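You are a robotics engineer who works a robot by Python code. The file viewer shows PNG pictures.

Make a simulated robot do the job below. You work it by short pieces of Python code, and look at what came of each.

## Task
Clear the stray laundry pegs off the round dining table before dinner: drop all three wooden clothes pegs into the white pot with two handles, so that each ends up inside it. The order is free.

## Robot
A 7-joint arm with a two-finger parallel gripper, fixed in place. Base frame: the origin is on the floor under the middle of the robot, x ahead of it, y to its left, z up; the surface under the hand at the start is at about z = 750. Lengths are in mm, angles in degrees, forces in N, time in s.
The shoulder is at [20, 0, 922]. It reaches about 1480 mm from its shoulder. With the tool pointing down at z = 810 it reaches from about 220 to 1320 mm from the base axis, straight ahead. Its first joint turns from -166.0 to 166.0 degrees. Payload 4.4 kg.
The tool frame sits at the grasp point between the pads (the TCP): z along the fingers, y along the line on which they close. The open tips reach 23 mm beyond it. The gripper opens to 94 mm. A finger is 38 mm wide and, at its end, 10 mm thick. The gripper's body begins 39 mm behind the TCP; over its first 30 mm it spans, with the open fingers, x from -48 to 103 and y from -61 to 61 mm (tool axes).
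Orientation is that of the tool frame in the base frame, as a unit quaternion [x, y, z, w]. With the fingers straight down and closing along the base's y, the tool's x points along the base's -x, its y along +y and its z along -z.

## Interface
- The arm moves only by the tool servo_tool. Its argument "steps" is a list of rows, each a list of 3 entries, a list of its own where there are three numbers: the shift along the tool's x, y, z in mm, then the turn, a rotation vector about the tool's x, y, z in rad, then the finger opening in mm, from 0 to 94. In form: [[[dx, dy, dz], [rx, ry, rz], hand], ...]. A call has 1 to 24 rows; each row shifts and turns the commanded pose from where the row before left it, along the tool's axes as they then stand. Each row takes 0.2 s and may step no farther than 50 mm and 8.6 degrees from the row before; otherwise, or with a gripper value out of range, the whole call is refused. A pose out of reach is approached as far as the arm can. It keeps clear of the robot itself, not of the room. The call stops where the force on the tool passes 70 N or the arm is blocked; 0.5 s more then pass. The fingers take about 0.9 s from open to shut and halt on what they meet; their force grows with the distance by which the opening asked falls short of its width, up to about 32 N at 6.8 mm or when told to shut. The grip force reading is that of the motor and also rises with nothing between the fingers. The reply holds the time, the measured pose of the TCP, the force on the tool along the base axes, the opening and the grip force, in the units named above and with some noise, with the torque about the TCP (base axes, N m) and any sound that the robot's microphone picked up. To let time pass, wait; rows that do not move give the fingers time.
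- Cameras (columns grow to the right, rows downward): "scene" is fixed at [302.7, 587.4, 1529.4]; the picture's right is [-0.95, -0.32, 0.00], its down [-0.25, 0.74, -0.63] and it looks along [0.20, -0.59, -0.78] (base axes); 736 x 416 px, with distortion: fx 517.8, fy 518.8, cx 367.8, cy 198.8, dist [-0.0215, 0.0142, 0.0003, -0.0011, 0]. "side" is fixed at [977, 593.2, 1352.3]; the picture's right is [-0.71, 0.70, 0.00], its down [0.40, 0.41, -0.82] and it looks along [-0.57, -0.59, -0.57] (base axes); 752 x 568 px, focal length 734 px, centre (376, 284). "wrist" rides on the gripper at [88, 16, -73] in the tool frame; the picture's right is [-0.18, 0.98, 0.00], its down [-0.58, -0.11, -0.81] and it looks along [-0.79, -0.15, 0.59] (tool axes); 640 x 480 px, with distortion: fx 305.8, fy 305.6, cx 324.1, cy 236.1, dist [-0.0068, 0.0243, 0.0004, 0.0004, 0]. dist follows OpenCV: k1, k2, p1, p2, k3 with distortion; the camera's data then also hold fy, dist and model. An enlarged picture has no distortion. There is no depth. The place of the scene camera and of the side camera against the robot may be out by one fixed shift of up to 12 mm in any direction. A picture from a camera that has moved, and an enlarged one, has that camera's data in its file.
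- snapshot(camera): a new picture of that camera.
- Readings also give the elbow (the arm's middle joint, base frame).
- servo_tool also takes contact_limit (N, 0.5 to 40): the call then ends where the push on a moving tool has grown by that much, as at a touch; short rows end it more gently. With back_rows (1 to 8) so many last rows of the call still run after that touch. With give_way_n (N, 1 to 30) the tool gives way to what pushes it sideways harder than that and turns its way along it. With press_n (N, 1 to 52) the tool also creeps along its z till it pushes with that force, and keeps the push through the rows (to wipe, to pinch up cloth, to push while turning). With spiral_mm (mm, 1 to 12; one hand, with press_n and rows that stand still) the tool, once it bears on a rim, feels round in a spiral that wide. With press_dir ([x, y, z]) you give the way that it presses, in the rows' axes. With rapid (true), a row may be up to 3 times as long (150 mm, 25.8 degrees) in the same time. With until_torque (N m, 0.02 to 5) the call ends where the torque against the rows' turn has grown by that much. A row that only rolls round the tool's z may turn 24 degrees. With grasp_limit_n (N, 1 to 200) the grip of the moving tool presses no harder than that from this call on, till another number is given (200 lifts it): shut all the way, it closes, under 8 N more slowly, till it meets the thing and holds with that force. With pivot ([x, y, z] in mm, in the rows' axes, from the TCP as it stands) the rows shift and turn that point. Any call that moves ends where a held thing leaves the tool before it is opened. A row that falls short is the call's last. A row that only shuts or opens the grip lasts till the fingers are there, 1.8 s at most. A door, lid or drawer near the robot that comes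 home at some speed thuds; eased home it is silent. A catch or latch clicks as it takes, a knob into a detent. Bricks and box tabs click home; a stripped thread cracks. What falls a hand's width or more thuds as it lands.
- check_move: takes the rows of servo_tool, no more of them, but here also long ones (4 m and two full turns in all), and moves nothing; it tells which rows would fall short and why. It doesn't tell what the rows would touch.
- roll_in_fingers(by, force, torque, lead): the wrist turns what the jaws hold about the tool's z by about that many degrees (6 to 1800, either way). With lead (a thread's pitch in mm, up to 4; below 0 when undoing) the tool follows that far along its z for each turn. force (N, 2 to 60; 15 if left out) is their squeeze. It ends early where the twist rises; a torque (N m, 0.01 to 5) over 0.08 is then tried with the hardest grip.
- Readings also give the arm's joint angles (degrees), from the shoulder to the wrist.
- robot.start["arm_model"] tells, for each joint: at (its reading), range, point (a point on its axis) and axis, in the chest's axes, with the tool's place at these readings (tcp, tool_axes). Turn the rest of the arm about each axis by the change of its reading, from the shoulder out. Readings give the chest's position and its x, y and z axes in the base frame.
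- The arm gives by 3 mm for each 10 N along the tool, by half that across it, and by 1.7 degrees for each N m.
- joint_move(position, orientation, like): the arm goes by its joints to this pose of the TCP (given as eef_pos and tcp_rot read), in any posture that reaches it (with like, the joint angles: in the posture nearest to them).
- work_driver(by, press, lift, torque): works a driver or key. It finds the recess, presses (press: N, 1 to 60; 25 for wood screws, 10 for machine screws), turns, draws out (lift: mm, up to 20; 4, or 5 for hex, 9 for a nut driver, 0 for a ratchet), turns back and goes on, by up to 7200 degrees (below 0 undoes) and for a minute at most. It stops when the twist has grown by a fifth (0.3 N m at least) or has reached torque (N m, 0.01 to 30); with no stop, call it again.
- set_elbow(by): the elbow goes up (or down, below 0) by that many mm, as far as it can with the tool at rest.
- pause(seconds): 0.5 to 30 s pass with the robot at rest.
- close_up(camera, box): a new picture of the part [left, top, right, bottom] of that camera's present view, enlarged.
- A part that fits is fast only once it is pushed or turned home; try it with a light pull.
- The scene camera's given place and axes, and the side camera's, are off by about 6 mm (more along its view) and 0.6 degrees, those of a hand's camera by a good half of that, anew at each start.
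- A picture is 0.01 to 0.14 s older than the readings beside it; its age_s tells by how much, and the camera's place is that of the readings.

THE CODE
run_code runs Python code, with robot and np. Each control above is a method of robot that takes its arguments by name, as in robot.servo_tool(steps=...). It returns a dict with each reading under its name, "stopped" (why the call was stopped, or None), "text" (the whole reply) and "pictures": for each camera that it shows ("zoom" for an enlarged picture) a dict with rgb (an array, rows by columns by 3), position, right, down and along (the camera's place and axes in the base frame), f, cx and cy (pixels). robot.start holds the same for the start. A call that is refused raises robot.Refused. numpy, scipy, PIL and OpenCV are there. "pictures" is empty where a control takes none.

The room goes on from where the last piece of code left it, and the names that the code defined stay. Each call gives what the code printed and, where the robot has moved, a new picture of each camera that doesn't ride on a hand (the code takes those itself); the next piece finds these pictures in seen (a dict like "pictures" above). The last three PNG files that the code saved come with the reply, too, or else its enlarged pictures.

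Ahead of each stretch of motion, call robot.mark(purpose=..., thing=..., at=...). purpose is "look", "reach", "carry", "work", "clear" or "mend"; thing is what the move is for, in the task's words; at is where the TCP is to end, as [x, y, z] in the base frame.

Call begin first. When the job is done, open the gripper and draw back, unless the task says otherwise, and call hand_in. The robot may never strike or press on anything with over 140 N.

Request:
begin()

```text
The code runs in /workdir/runs/start0.
t: 0.0
eef_pos: [662.7, 138.2, 1088.2]
tcp_rot: [0.001, 1.0, 0.001, 0.0]
force: [0.9, -0.6, -0.4]
moment: [0.0, -0.02, -0.06]
opening: 93.9
grasp_force: 0.0
joint angles: [-12.2, -1.6, 14.9, 111.1, 0.0, 55.6, 12.2]
elbow: [134.1, 25.0, 1579.0]
chest position: [-0.4, 0.4, 922.4]
chest axes: [[1.0, -0.0002, 0.0], [0.0002, 1.0, 0.0], [0.0, 0.0, 1.0]]
at 0 s; pictures: scene, side
```

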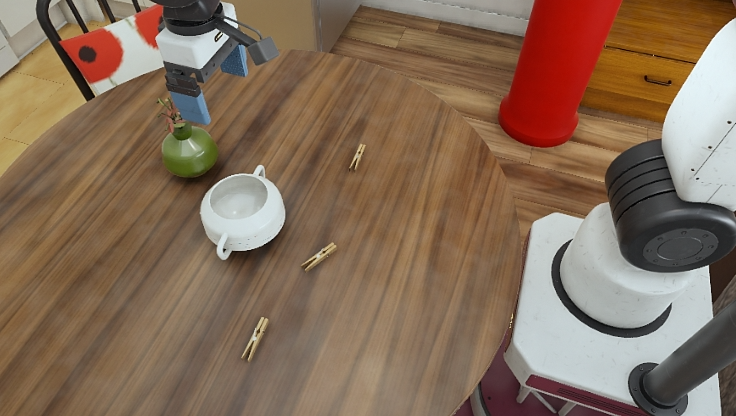

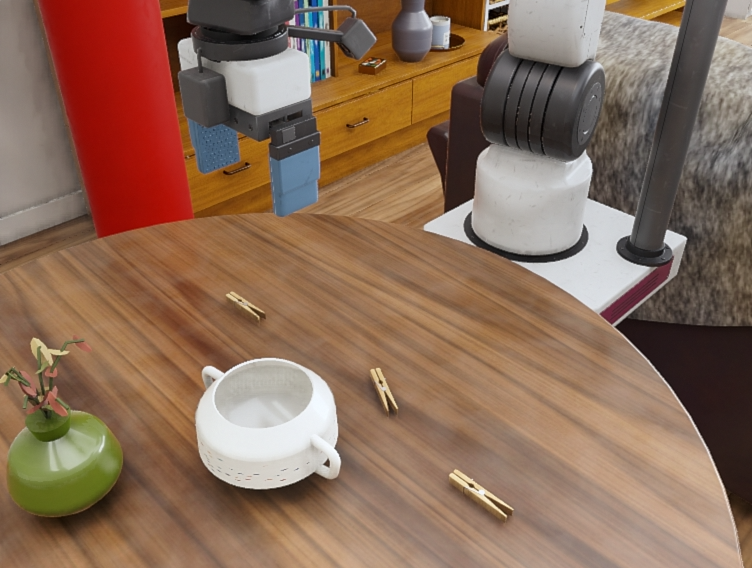

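```python
import numpy as np, cv2
from PIL import Image
print({k:v for k,v in robot.start.items() if k not in('pictures',)})
P=robot.start['pictures']
for k,v in P.items(): print(k,{a:b for a,b in v.items() if a!='rgb'})
r=robot.snapshot(camera='wrist'); W0=r['pictures']['wrist']
print({a:b for a,b in W0.items() if a!='rgb'})
Image.fromarray(W0['rgb']).save('w0.png')
```

```text
{'stopped': None, 'text': 't: 0.0\neef_pos: [662.7, 138.2, 1088.2]\ntcp_rot: [0.001, 1.0, 0.001, 0.0]\nforce: [0.9, -0.6, -0.4]\nmoment: [0.0, -0.02, -0.06]\nopening: 93.9\ngrasp_force: 0.0\njoint angles: [-12.2, -1.6, 14.9, 111.1, 0.0, 55.6, 12.2]\nelbow: [134.1, 25.0, 1579.0]\nchest position: [-0.4, 0.4, 922.4]\nchest axes: [[1.0, -0.0002, 0.0], [0.0002, 1.0, 0.0], [0.0, 0.0, 1.0]]', 't': 0.0, 'eef_pos': [662.7, 138.2, 1088.2], 'tcp_rot': [0.001, 1.0, 0.001, 0.0], 'force': [0.9, -0.6, -0.4], 'moment': [0.0, -0.02, -0.06], 'opening': 93.9, 'grasp_force': 0.0, 'joint angles': [-12.2, -1.6, 14.9, 111.1, 0.0, 55.6, 12.2], 'elbow': [134.1, 25.0, 1579.0], 'chest position': [-0.4, 0.4, 922.4], 'chest axes': [[1.0, -0.0002, 0.0], [0.0002, 1.0, 0.0], [0.0, 0.0, 1.0]], 'arm_model': {'at': [-12.18, -1.63, 14.92, 111.14, 0.0, 55.57, 12.19], 'range': [[-164.0, 164.0], [-84.0, 118.0], [-26.0, 95.0], [2.0, 147.0], [-164.0, 164.0], [-115.0, 115.0], [-172.0, 172.0]], 'point': [[20.0, 0.0, -221.9], [20.0, 0.0, 0.0], [10.6, -2.0, 337.9], [133.1, 24.4, 655.6], [321.1, 65.0, 583.0], [663.2, 138.8, 343.1], [663.2, 138.8, 273.1]], 'axis': [[0.0, 0.0, -1.0], [-0.211, 0.9775, 0.0], [-0.211, 0.9775, 0.0], [-0.211, 0.9775, 0.0], [0.8063, 0.174, -0.5654], [-0.211, 0.9775, -0.0001], [0.0001, 0.0, -1.0]], 'slides': [False, False, False, False, False, False, False], 'tcp': [663.2, 138.8, 166.1], 'tool_axes': [[-1.0, 0.0002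, -0.0001], [0.0002, 1.0, 0.0], [0.0001, 0.0, -1.0]]}}
scene {'position': array([ 302.7,  587.4, 1529.4]), 'right': array([-0.9469, -0.3216,  0.    ]), 'down': array([-0.2504,  0.7373, -0.6275]), 'along': array([ 0.2018, -0.5941, -0.7786]), 'f': 517.8, 'cx': 367.8, 'cy': 198.8, 'fy': 518.8, 'dist': array([-0.0215,  0.0142,  0.0003, -0.0011,  0.    ]), 'model': 'radial', 'age_s': 0.112}
wrist {'position': array([ 575.8,  154.8, 1160.9]), 'right': array([ 1.836e-01,  9.830e-01, -2.000e-04]), 'down': array([ 0.5812, -0.1084,  0.8064]), 'along': array([ 0.7928, -0.1482, -0.5913]), 'f': 305.8, 'cx': 324.1, 'cy': 236.1, 'fy': 305.6, 'dist': array([-0.0068,  0.0243,  0.0004,  0.0004,  0.    ]), 'model': 'radial', 'age_s': 0.046}
side {'position': array([ 977. ,  593.2, 1352.3]), 'right': array([-0.7138,  0.7004,  0.    ]), 'down': array([ 0.4001,  0.4077, -0.8208]), 'along': array([-0.5749, -0.5859, -0.5712]), 'f': 733.7, 'cx': 376.0, 'cy': 284.0, 'age_s': 0.087}
{'position': array([ 575.8,  154.8, 1160.9]), 'right': array([ 1.836e-01,  9.830e-01, -2.000e-04]), 'down': array([ 0.5812, -0.1084,  0.8064]), 'along': array([ 0.7928, -0.1482, -0.5913]), 'f': 305.8, 'cx': 324.1, 'cy': 236.1, 'fy': 305.6, 'dist': array([-0.0068,  0.0243,  0.0004,  0.0004,  0.    ]), 'model': 'radial', 'age_s': 0.046}
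at 0 s; pictures: w0.png
```

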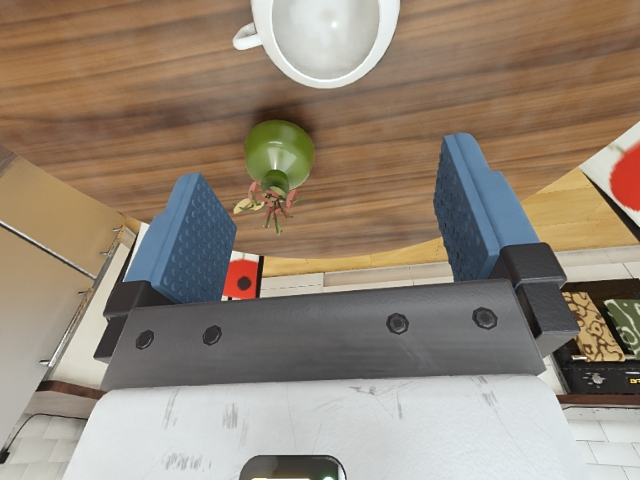

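```python
Z={}
boxes={'scene':{'A':(357,157),'B':(319,257),'C':(255,339)},'side':{'A':(246,305),'B':(384,390),'C':(481,494)}}
for cam in boxes:
    ims=[]
    for k,(u,v) in boxes[cam].items():
        h=36 if cam=='scene' else 48
        r=robot.close_up(camera=cam,box=[u-h,v-h,u+h,v+h])
        z=r['pictures']['zoom']; Z[cam,k]=z
        print(cam,k,z['rgb'].shape,{a:b for a,b in z.items() if a!='rgb'})
        ims.append(z['rgb'])
    Image.fromarray(np.hstack(ims)).save(cam+'_pegs.png')
```

```text
scene A (416, 736, 3) {'position': array([ 302.7,  587.4, 1529.4]), 'right': array([-0.9469, -0.3216,  0.    ]), 'down': array([-0.2504,  0.7373, -0.6275]), 'along': array([ 0.2018, -0.5941, -0.7786]), 'f': 2993.4, 'cx': 430.1, 'cy': 449.3, 'age_s': 0.112}
scene B (416, 736, 3) {'position': array([ 302.7,  587.4, 1529.4]), 'right': array([-0.9469, -0.3216,  0.    ]), 'down': array([-0.2504,  0.7373, -0.6275]), 'along': array([ 0.2018, -0.5941, -0.7786]), 'f': 2993.4, 'cx': 649.9, 'cy': -127.9, 'age_s': 0.112}
scene C (416, 736, 3) {'position': array([ 302.7,  587.4, 1529.4]), 'right': array([-0.9469, -0.3216,  0.    ]), 'down': array([-0.2504,  0.7373, -0.6275]), 'along': array([ 0.2018, -0.5941, -0.7786]), 'f': 2982.9, 'cx': 1018.6, 'cy': -599.9, 'age_s': 0.112}
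side A (568, 752, 3) {'position': array([ 977. ,  593.2, 1352.3]), 'right': array([-0.7138,  0.7004,  0.    ]), 'down': array([ 0.4001,  0.4077, -0.8208]), 'along': array([-0.5749, -0.5859, -0.5712]), 'f': 4341.2, 'cx': 1145.2, 'cy': 159.8, 'age_s': 0.087}
side B (568, 752, 3) {'position': array([ 977. ,  593.2, 1352.3]), 'right': array([-0.7138,  0.7004,  0.    ]), 'down': array([ 0.4001,  0.4077, -0.8208]), 'along': array([-0.5749, -0.5859, -0.5712]), 'f': 4341.2, 'cx': 328.7, 'cy': -343.2, 'age_s': 0.087}
side C (568, 752, 3) {'position': array([ 977. ,  593.2, 1352.3]), 'right': array([-0.7138,  0.7004,  0.    ]), 'down': array([ 0.4001,  0.4077, -0.8208]), 'along': array([-0.5749, -0.5859, -0.5712]), 'f': 4341.2, 'cx': -245.2, 'cy': -958.5, 'age_s': 0.087}
at 0 s; pictures: none, as the robot has not moved
```

View /workdir/runs/start0/scene_pegs.png

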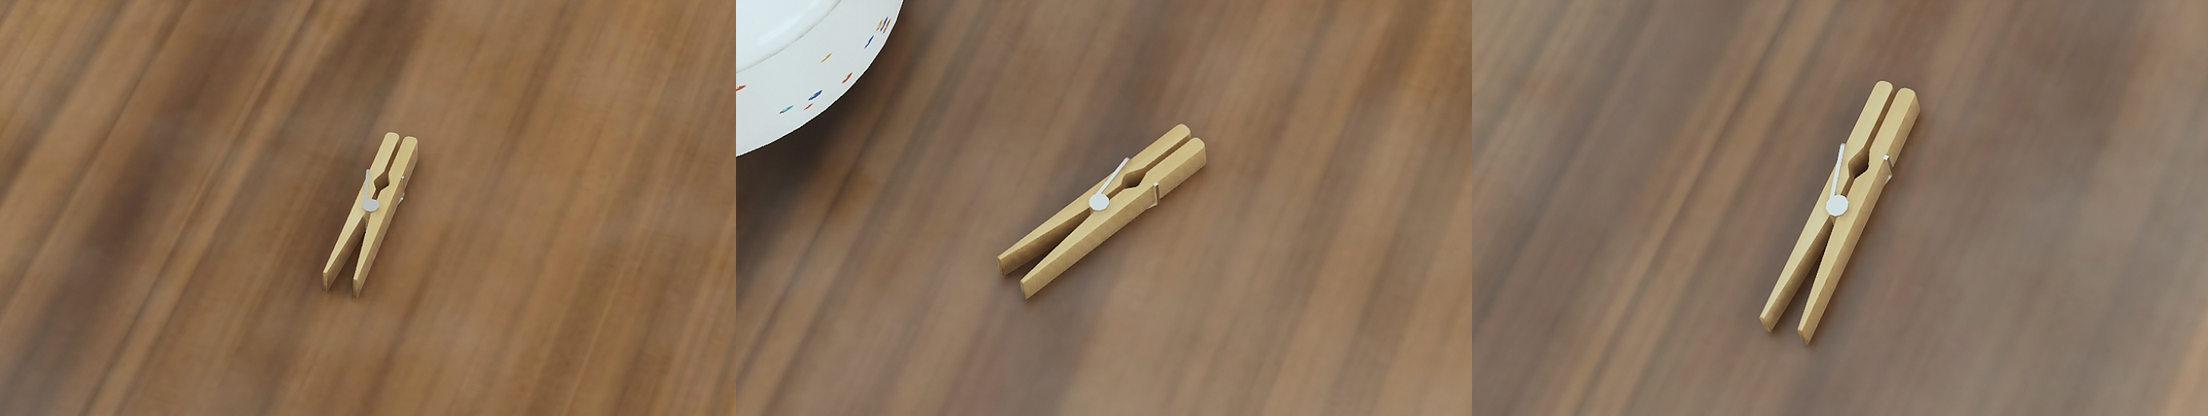

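View /workdir/runs/start0/side_pegs.png

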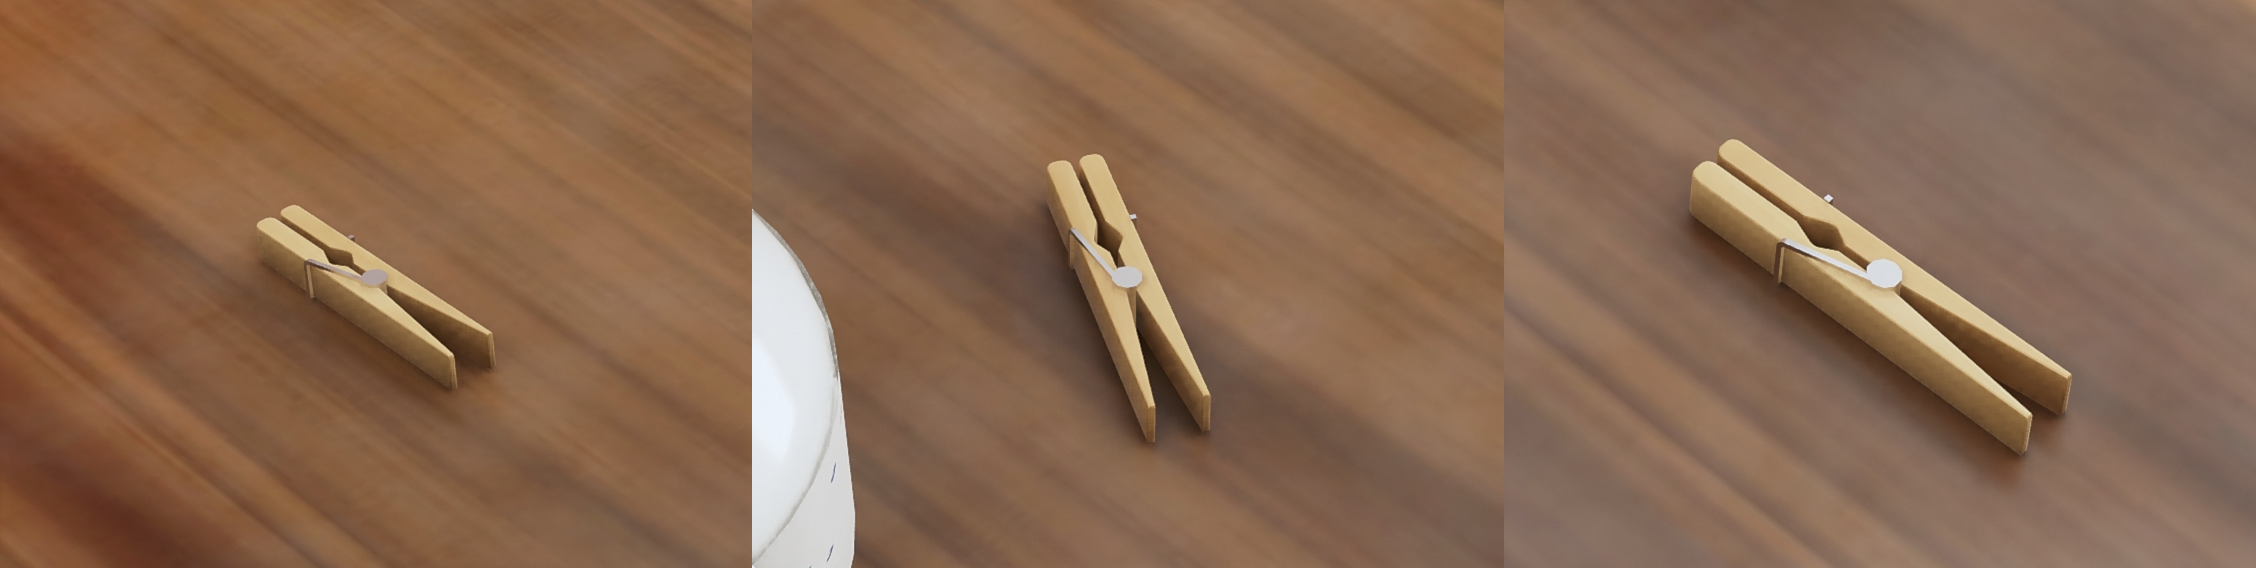

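```python
def ray(c,u,v):
    f=c['f']; fy=c.get('fy',f)
    if 'dist' in c:
        K=np.array([[f,0,c['cx']],[0,fy,c['cy']],[0,0,1]])
        x,y=cv2.undistortPoints(np.array([[[u,v]]],float),K,np.array(c['dist'],float))[0,0]
    else: x,y=(u-c['cx'])/f,(v-c['cy'])/fy
    d=np.array(c['right'])*x+np.array(c['down'])*y+np.array(c['along'])
    return np.array(c['position'],float),d/np.linalg.norm(d)
def tri(rays):
    A=np.zeros((3,3));b=np.zeros(3)
    for o,d in rays:
        M=np.eye(3)-np.outer(d,d);A+=M;b+=M@o
    p=np.linalg.solve(A,b)
    return p,[round(float(np.linalg.norm(np.cross(p-o,d))),1) for o,d in rays]
def onz(c,u,v,z):
    o,d=ray(c,u,v);return o+d*(z-o[2])/d[2]
def proj(c,p):
    q=np.array(p,float)-c['position']
    x,y,z=q@c['right'],q@c['down'],q@c['along']
    f=c['f']; fy=c.get('fy',f)
    K=np.array([[f,0,c['cx']],[0,fy,c['cy']],[0,0,1]])
    return cv2.projectPoints(np.array([[x,y,z]]),np.zeros(3),np.zeros(3),K,np.array(c.get('dist',np.zeros(5)),float))[0][0,0]
pts={'A':{'spring':((371,205),(374.5,277)),'jaw1':((392,134),(267,221)),'jaw2':((411,138),(291,208)),'tail1':((325,275),(453,357)),'tail2':((356,281),(491,335))},
'B':{'spring':((1099-736,202),(1127.5-752,277)),'jaw1':((1184-736,127),(1059-752,163)),'jaw2':((1199-736,141),(1091-752,157)),'tail1':((999-736,259),(1151-752,405)),'tail2':((1022-736,283),(1207-752,395))},
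'C':{'spring':((1837-1472,205),(1884-1504,273)),'jaw1':((1885-1472,83),(1703-1504,165)),'jaw2':((1908-1472,90),(1730-1504,143)),'tail1':((1762-1472,319),(2029-1504,416)),'tail2':((1801-1472,331),(2069-1504,376))}}
np.set_printoptions(precision=1,suppress=True)
for k in pts:
    for n,(a,b) in pts[k].items():
        p,e=tri([ray(Z['scene',k],*a),ray(Z['side',k],*b)])
        print(k,n,p,e,onz(Z['scene',k],*a,760),onz(Z['side',k],*b,760))
Z['scene','pot']=robot.close_up(camera='scene',box=[180,155,310,270])['pictures']['zoom']
Z['side','pot']=robot.close_up(camera='side',box=[175,345,360,500])['pictures']['zoom']
Z['scene','g']=robot.close_up(camera='scene',box=[150,20,280,135])['pictures']['zoom']
Z['side','g']=robot.close_up(camera='side',box=[165,85,345,230])['pictures']['zoom']
Image.fromarray(np.hstack([Z['scene','pot']['rgb'],Z['scene','g']['rgb']])).save('a.png')
Image.fromarray(np.hstack([Z['side','pot']['rgb'],Z['side','g']['rgb']])).save('b.png')
```

```text
A spring [552.5 -84.6 776.1] [0.8, 0.8] [557.5 -97.9 760. ] [ 540.4 -104.8  760. ]
A jaw1 [ 557.  -119.6  775.9] [0.7, 0.7] [ 562.1 -133.6  760. ] [ 545.2 -140.4  760. ]
A jaw2 [ 550.1 -120.   775.8] [0.8, 0.8] [ 555.  -133.9  760. ] [ 538.1 -140.8  760. ]
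A tail1 [556.9 -50.  774.8] [0.9, 0.9] [561.5 -61.4 760. ] [545.9 -67.8 760. ]
A tail2 [546.  -50.8 774.7] [0.8, 0.8] [550.4 -62.2 760. ] [534.8 -68.4 760. ]
B spring [538.  159.1 777. ] [0.4, 0.4] [543.2 149.9 760. ] [525.  145.7 760. ]
B jaw1 [524.  125.7 776.3] [0.4, 0.4] [528.7 116.1 760. ] [511. 112. 760.]
B jaw2 [518.  128.7 776. ] [0.4, 0.4] [522.4 119.5 760. ] [505.1 115.2 760. ]
B tail1 [558.6 186.1 776. ] [0.6, 0.6] [563.9 178.2 760. ] [546.9 174.1 760. ]
B tail2 [549.1 191.3 775.7] [0.5, 0.5] [554.1 183.6 760. ] [537.3 179.7 760. ]
C spring [573.8 329.5 777.6] [0.3, 0.3] [580.1 323.9 760. ] [561.4 321.1 760. ]
C jaw1 [577.4 293.5 777.1] [0.3, 0.3] [583.6 287.1 760. ] [565.5 284.3 760. ]
C jaw2 [570.5 293.4 777.1] [0.1, 0.1] [576.6 286.9 760. ] [558.4 284.4 760. ]
C tail1 [578.6 363.3 776.3] [0.6, 0.6] [584.5 359.1 760. ] [567.3 356.2 760. ]
C tail2 [567.6 362.9 776.1] [0.5, 0.5] [573.2 358.7 760. ] [556.2 356.  760. ]
at 0 s; pictures: a.png, b.png
```

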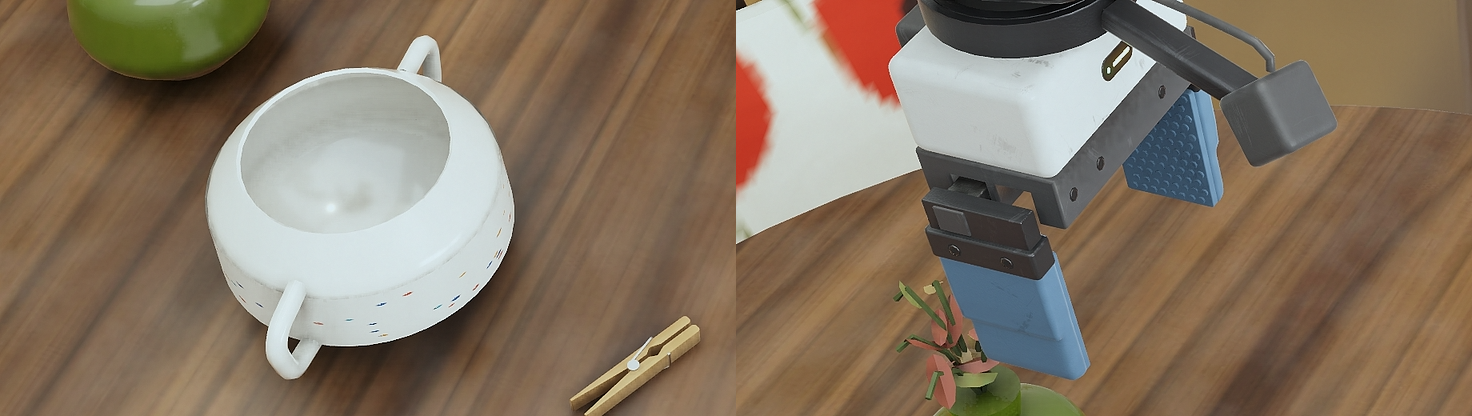

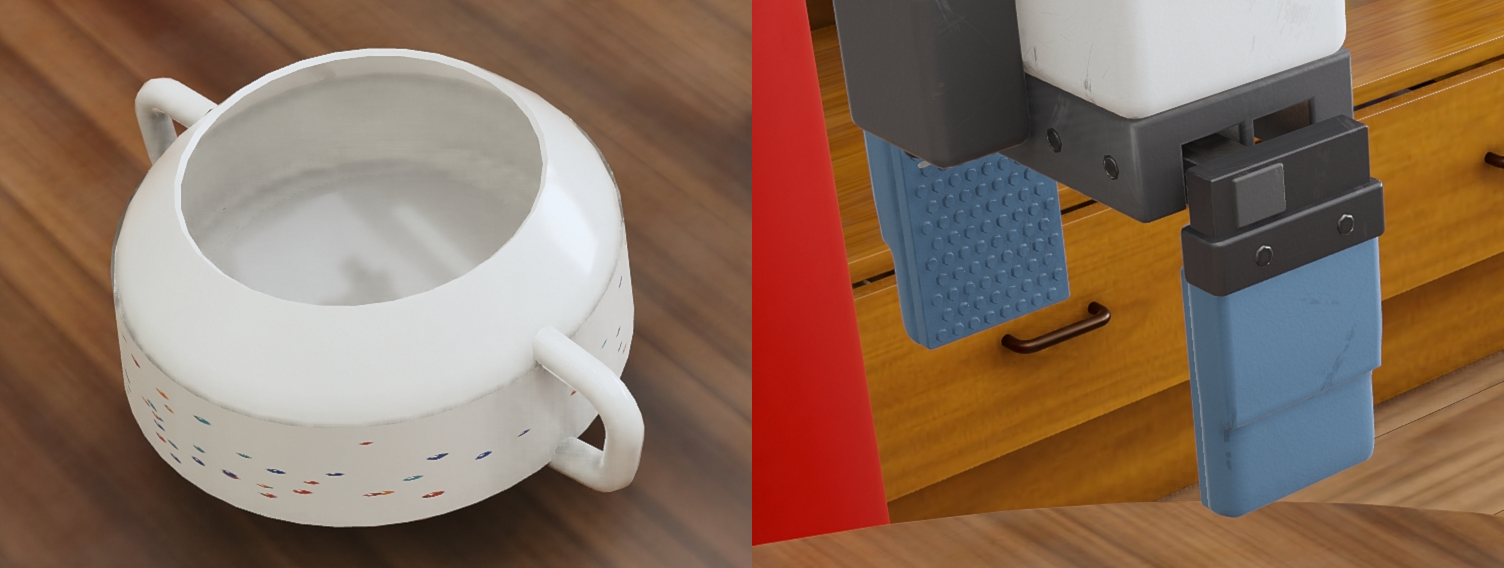

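```python
tcp=np.array([663.0,138.5,1088.3])
def draw(c,pts,scale=2):
    im=cv2.resize(c['rgb'],None,fx=scale,fy=scale,interpolation=cv2.INTER_CUBIC).copy()
    for p in pts:
        u,v=proj(c,p); cv2.circle(im,(int((u+.5)*scale),int((v+.5)*scale)),3,(255,0,0),-1)
    return im
fp=[tcp+[sx*19,sy*w,-23] for sx in(-1,1) for sy in(-1,1) for w in(47,57)]
Image.fromarray(draw(Z['scene','g'],fp)).save('a.png')
Image.fromarray(draw(Z['side','g'],fp)).save('b.png')
Image.fromarray(draw(W0,fp)).save('c.png')
```

```text
at 0 s; pictures: a.png, b.png, c.png
```

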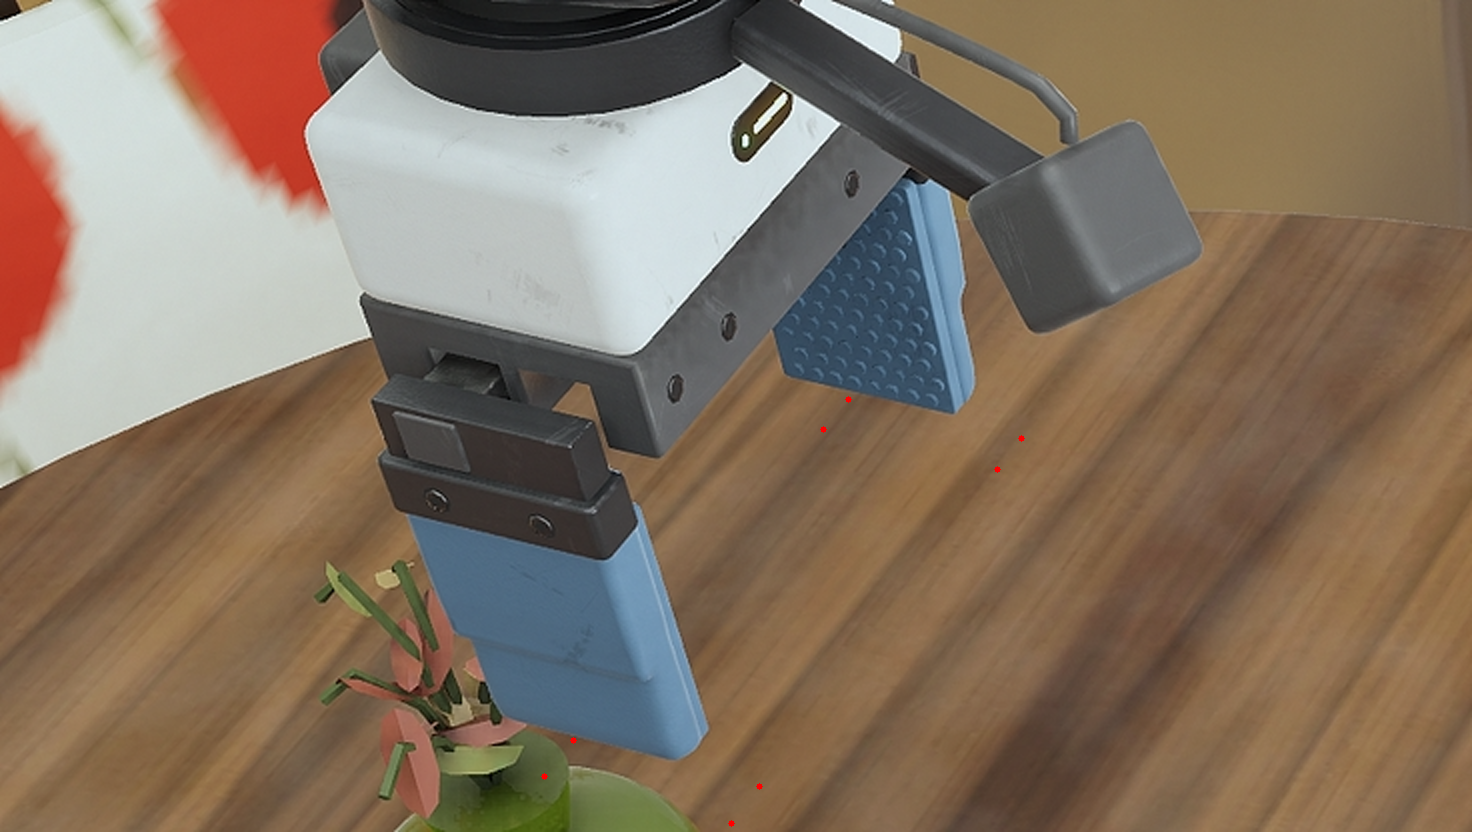

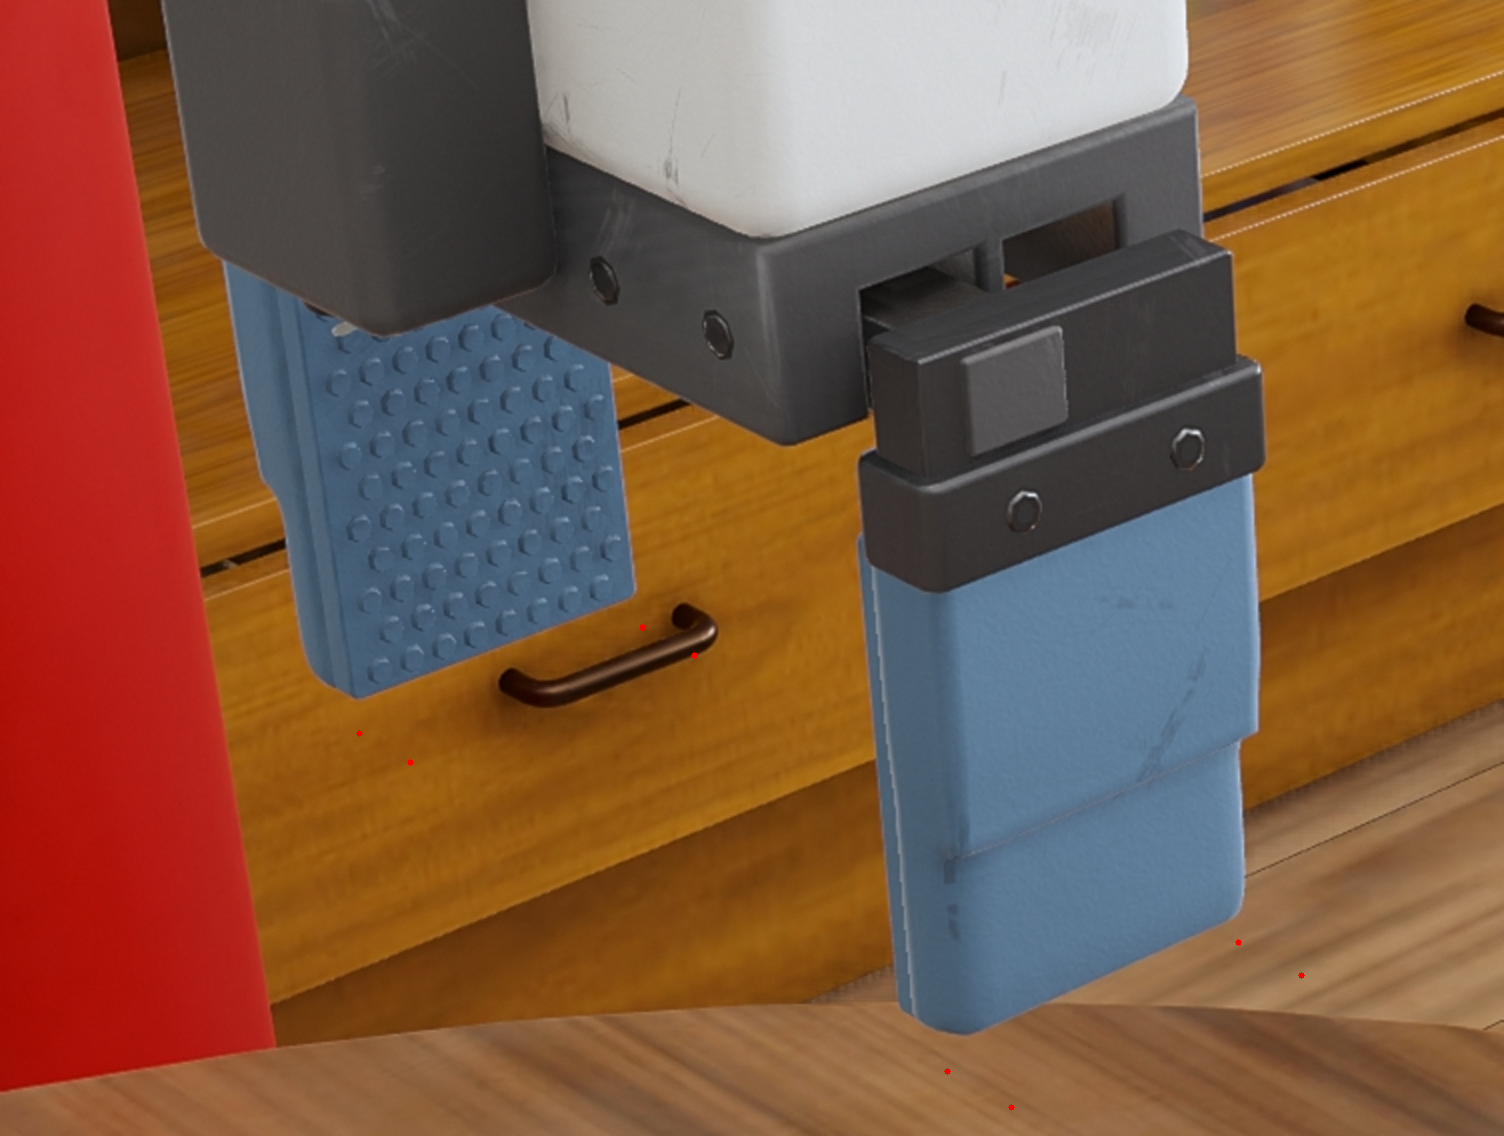

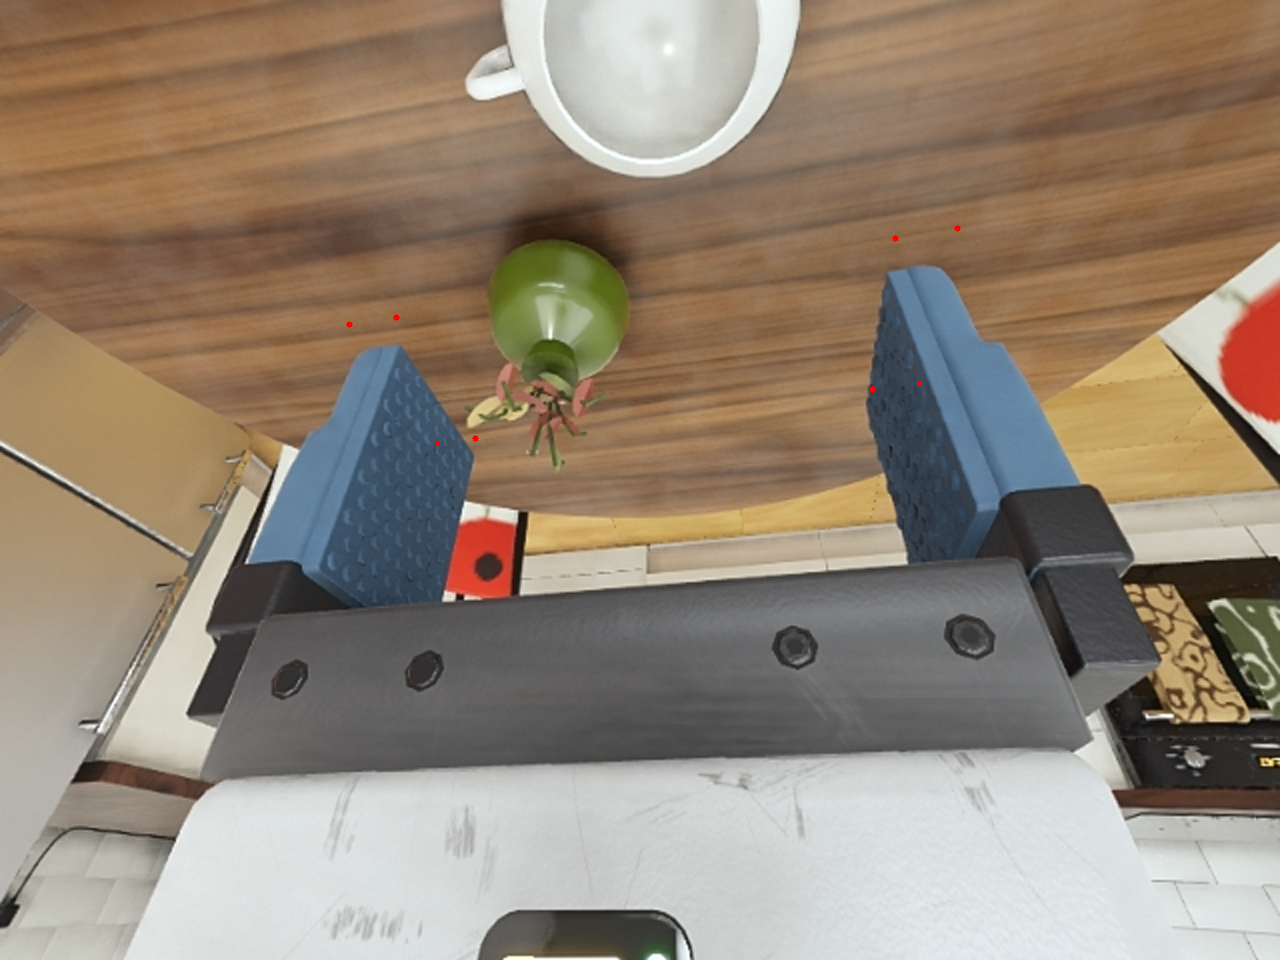

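```python
from scipy.optimize import least_squares
from scipy.spatial.transform import Rotation as Ro, Slerp
R0=Ro.from_quat([0.0005,1,0.0005,0]).as_matrix()
R0=np.array(robot.start['arm_model']['tool_axes']).T
h=lambda u,v:(u/2-.5,v/2-.5)
def corr(c,name,x,Rt=None):
    i={'scene':0,'side':6,'wrist':12}[name]
    t=x[i:i+3]; w=np.radians(x[i+3:i+6])
    if name=='wrist':
        Rt=c.get('Rt',R0); t=Rt@t; w=Rt@w
    else: t=t+x[18:21]
    Rm=Ro.from_rotvec(w).as_matrix()
    d=dict(c); d['position']=c['position']+t
    for k in('right','down','along'): d[k]=Rm@c[k]
    return d
rim={'scene':(Z['scene','pot'],[(241,165),(250,130),(280,96),(320,77),(365,72),(410,83),(440,108),(450,140),(441,177),(412,209),(370,228),(325,232),(282,223),(252,199)]),
'side':(Z['side','pot'],[(181,195),(192,152),(227,108),(290,70),(380,54),(460,68),(520,105),(542,160),(528,212),(490,257),(420,294),(335,306),(255,291),(202,251)]),
'wrist':(W0,[h(*p) for p in[(543,20),(548,75),(575,125),(615,152),(655,159),(700,147),(737,112),(756,62),(758,15)]])}
names=[(k,n) for k in pts for n in pts[k]]
extra=[]   # (key, camname, cam, uv, sigma)
def unpack(x):
    return dict(fw=x[21],fz=x[22],sx=x[23],sa=x[24],sb=x[25],sz=x[26],rim=x[27:31],ztop=x[31],pp={k:x[32+3*i:35+3*i] for i,k in enumerate(names)})
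def res(x):
    u=unpack(x); r=[]
    r+=list(x[0:3]/4)+list(x[3:6]/.4)+list(x[6:9]/4)+list(x[9:12]/.4)+list(x[12:15]/2.2)+list(x[15:18]/.25)+list(x[18:21]/6)
    r+=[(u['fw']-19)/.7,(u['fz']-23)/1.0]
    cs=corr(Z['scene','g'],'scene',x); cd=corr(Z['side','g'],'side',x); cw=corr(W0,'wrist',x)
    F=lambda sx,sy:tcp+[sx*u['fw'],sy*47,-u['fz']]
    S=lambda sx,y:tcp+[sx*u['sx'],y,u['sz']]
    ob=[(cs,F(1,-1),(785,375),2),(cs,F(-1,-1),(955,413),2),(cs,F(-1,1),(709,733),3),
        (cd,F(1,-1),(358,699),2),(cd,F(-1,-1),(637,595),2),(cd,F(1,1),(900,1010),3),
        (cw,F(-1,-1),(401,345),1),(cw,F(1,-1),(474,455),1),(cw,F(-1,1),(888,271),1),(cw,F(1,1),(867,405),1.5),
        (cs,S(-1,u['sa']),(675,387),1),(cs,S(-1,u['sb']),(728,326),1),(cs,S(-1,-u['sb']),(851,183),1),
        (cd,S(1,u['sa']),(717,335),1.5),(cd,S(1,u['sb']),(603,281),1.5),
        (cw,S(-1,u['sa']),(970,637),1),(cw,S(-1,u['sb']),(795,647),1),(cw,S(-1,-u['sb']),(424,670),1),(cw,S(-1,-u['sa']),(289,679),1)]
    for c,p,uv,s in ob: r+=list((proj(c,p)-h(*uv))/s)
    for n,(c,ps) in rim.items():
        c=corr(c,n,x)
        for p in ps:
            q=onz(c,*p,u['rim'][2]); r.append((np.linalg.norm(q[:2]-u['rim'][:2])-u['rim'][3])/.7)
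    for (k,n) in names:
        p=u['pp'][k,n]
        for cam,uv in zip(('scene','side'),pts[k][n]):
            r+=list((proj(corr(Z[cam,k],cam,x),p)-uv)/2.)
        r.append((p[2]-u['ztop']-(1 if n=='spring' else 0))/.4)
    for key,cam,c,uv,s in extra:
        r+=list((proj(corr(c,cam,x),u['pp'][key])-uv)/s)
    return np.array(r)
x0=np.r_[np.zeros(21),19,23,22,45,25,45,680,150,840,45,765,np.concatenate([tri([ray(Z['scene',k],*pts[k][n][0]),ray(Z['side',k],*pts[k][n][1])])[0] for k,n in names])]
def solve(x0):
    s=least_squares(res,x0); X=s.x
    sd=np.sqrt(np.diag(np.linalg.inv(s.jac.T@s.jac)))
    print('cost',s.cost,len(s.fun),'max',np.abs(s.fun).max(),np.abs(s.fun).argmax()); print(X[:21]); print(X[21:32],sd[21:32])
    U=unpack(X)
    for i,(k,p) in enumerate(U['pp'].items()): print(k,p,sd[32+3*i:35+3*i])
    return X,U
X,U=solve(x0)
# peg height from the tail's vertical edge
for k,top,bot in(('C',(2029-1504,416),(2025-1504,453)),('B',(1151-752,405),(1151-752,442)),('A',(453,357),(454,389))):
    c=corr(Z['side',k],'side',X); p=U['pp'][k,'tail1']
    print(k,min(np.arange(0,20,.1),key=lambda d:np.linalg.norm(proj(c,p-[0,0,d])-bot)))
```

```text
cost 17.98990585405826 173 max 1.6364480271265438 16
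[-0.9  0.9 -4.5 -0.1  0.1  0.1 -1.3 -1.4  1.2  0.2 -0.2 -0.1  3.5  1.3
  1.1  0.   0.4 -0.  -5.  -1.1 -7.4]
[ 18.3  22.6  25.8  38.7  21.2  47.5 677.9 136.4 843.1  48.3 763.9] [0.2 0.9 0.4 0.3 0.2 0.9 0.7 0.6 1.7 0.3 2.2]
('A', 'spring') [546.2 -85.6 764.8] [1.1 2.  2.3]
('A', 'jaw1') [ 550.6 -121.1  764. ] [1.2 2.2 2.3]
('A', 'jaw2') [ 543.6 -121.5  764. ] [1.2 2.2 2.3]
('A', 'tail1') [550.7 -50.9 763.8] [1.1 1.8 2.3]
('A', 'tail2') [539.8 -51.6 763.7] [1.1 1.8 2.3]
('B', 'spring') [531.2 157.7 764.9] [1.1 1.  2.3]
('B', 'jaw1') [517.1 124.2 764. ] [1.1 1.1 2.3]
('B', 'jaw2') [511.2 127.3 763.9] [1.1 1.1 2.3]
('B', 'tail1') [551.9 184.6 763.9] [1.  1.  2.3]
('B', 'tail2') [542.4 190.  763.8] [1.  1.  2.3]
('C', 'spring') [566.7 328.3 764.9] [1.2 1.1 2.2]
('C', 'jaw1') [570.3 292.  764.1] [1.1 1.  2.2]
('C', 'jaw2') [563.3 292.  764.1] [1.1 1.  2.2]
('C', 'tail1') [571.6 362.1 763.8] [1.2 1.2 2.2]
('C', 'tail2') [560.6 361.8 763.7] [1.3 1.2 2.2]
C 9.4
B 9.600000000000001
A 8.9
at 0 s; pictures: none, as the robot has not moved
```

```python
def Rdown(yaw):
    a=np.radians(yaw); x=np.array([np.cos(a),np.sin(a),0]); z=np.array([0,0,-1.]); return np.c_[x,np.cross(z,x),z]
cmd={'p':tcp.copy(),'R':R0.copy(),'o':94.}
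def bez(cp,n=400):
    cp=np.array(cp,float); t=np.linspace(0,1,n)[:,None,None]; q=np.repeat(cp[None],n,0)
    while q.shape[1]>1: q=q[:,:-1]*(1-t)+q[:,1:]*t
    return q[:,0]
def plan(curve,R1,o1,n,rspan=(0,1),ospan=(0,1)):
    L=np.r_[0,np.cumsum(np.linalg.norm(np.diff(curve,axis=0),axis=1))]
    t=np.arange(1,n+1)/n; s=t*t*(3-2*t)
    sl=Slerp([0,1],Ro.from_matrix([cmd['R'],R1])); out=[]
    for ti,si in zip(t,s):
        p=np.array([np.interp(si*L[-1],L,curve[:,j]) for j in range(3)])
        a=np.clip((ti-rspan[0])/(rspan[1]-rspan[0]),0,1); a=a*a*(3-2*a)
        b=np.clip((ti-ospan[0])/(ospan[1]-ospan[0]),0,1)
        out.append((p,sl(a).as_matrix(),cmd['o']+(o1-cmd['o'])*b))
    return out
def rows(poses):
    p,R=cmd['p'],cmd['R']; out=[]
    for q,S,o in poses:
        out.append([[float(v) for v in R.T@(q-p)],[float(v) for v in Ro.from_matrix(R.T@S).as_rotvec()],float(o)]); p,R=q,S
    return out
def go(poses,**kw):
    global last
    last=robot.servo_tool(steps=rows(poses),**kw); print(last['text'])
    if last['stopped']:
        cmd.update(p=np.array(last['eef_pos']),R=Ro.from_quat(last['tcp_rot']).as_matrix(),o=poses[-1][2])
    else: cmd.update(p=poses[-1][0].copy(),R=poses[-1][1].copy(),o=poses[-1][2])
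    print('cmd',cmd['p']); return last
def pegpose(k,U):
    pp=U['pp']; j=(pp[k,'jaw1']+pp[k,'jaw2'])/2; t=(pp[k,'tail1']+pp[k,'tail2'])/2
    return (j+t)/2,np.degrees(np.arctan2(*(j-t)[1::-1]))%360
for k in 'ABC': print(k,pegpose(k,U))
c,yaw=pegpose('B',U); H=np.array([c[0],c[1],815.])
ps=plan(bez([cmd['p'],cmd['p']+[-70,10,-50],H+[0,0,150],H]),Rdown(yaw),42,14,rspan=(0,.9),ospan=(0,.6))
rw=rows(ps); print(max(np.linalg.norm(r[0]) for r in rw),max(np.degrees(np.linalg.norm(r[1])) for r in rw))
ck=robot.check_move(steps=rw); print(ck['text'])
```

```text
A (array([546.2, -86.3, 763.9]), np.float64(271.5247379205569))
B (array([530.6, 156.5, 763.9]), np.float64(241.82304530196473))
C (array([566.5, 327. , 763.9]), np.float64(270.58554563027894))
33.82848401967012 7.3383760928116155
every row is in reach
at 0 s; pictures: scene, side
```

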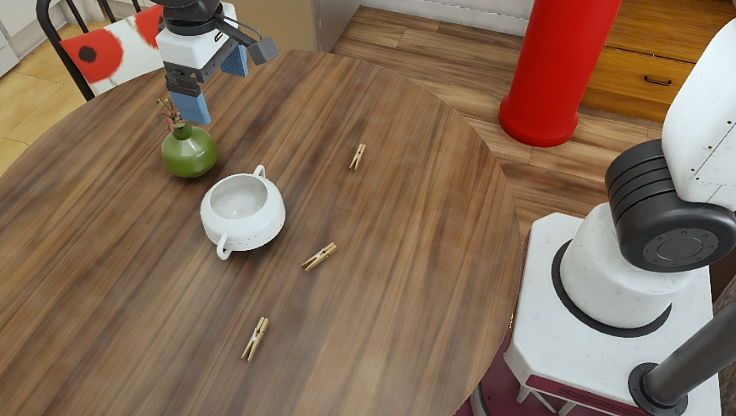

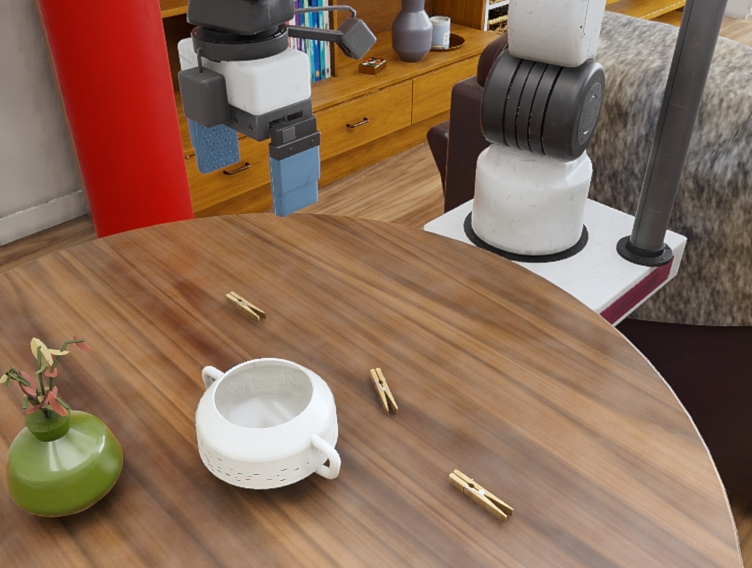

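```python
robot.mark(purpose='reach',thing='wooden clothes peg (middle)',at=[float(c[0]),float(c[1]),778.])
go(ps)
def wsnap():
    r=robot.snapshot(camera='wrist'); w=r['pictures']['wrist']; w['Rt']=cmd['R'].copy(); return w
W1=wsnap()
Image.fromarray(draw(corr(W1,'wrist',X),[p for k,p in U['pp'].items() if k[0]!='A'])).save('c.png')
def tips(o):
    return [cmd['p']+cmd['R']@[sx*18.3,sy*o/2,22.6] for sx in(-1,1) for sy in(-1,1)]
def zoomat(cam,p,hh):
    u,v=proj(corr(P[cam],cam,X),p); return robot.close_up(camera=cam,box=[int(u-hh),int(v-hh),int(u+hh),int(v+hh)])['pictures']['zoom']
for cam,fn,hh in(('scene','a.png',40),('side','b.png',55)):
    Z[cam,'hB']=zoomat(cam,cmd['p']-[0,0,30],hh)
    Image.fromarray(draw(corr(Z[cam,'hB'],cam,X),tips(last['opening']))).save(fn)
```

```text
t: 3.3
eef_pos: [531.1, 158.3, 814.2]
tcp_rot: [-0.514, 0.858, -0.001, -0.001]
force: [0.5, -0.1, -1.1]
moment: [0.0, 0.0, 0.01]
opening: 40.9
grasp_force: 0.1
joint angles: [-17.3, 0.3, 29.9, 123.5, -0.4, 26.4, -44.1]
elbow: [224.5, 63.5, 1525.6]
joints allow a turn about the tool's z of: [210.0, -120.0]
chest position: [-0.4, 0.4, 922.4]
chest axes: [[1.0, 0.0, 0.0], [0.0, 1.0, 0.0], [0.0, 0.0, 1.0]]
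cmd [530.6 156.5 815. ]
at 3 s; pictures: scene, side, c.png, a.png, b.png
```

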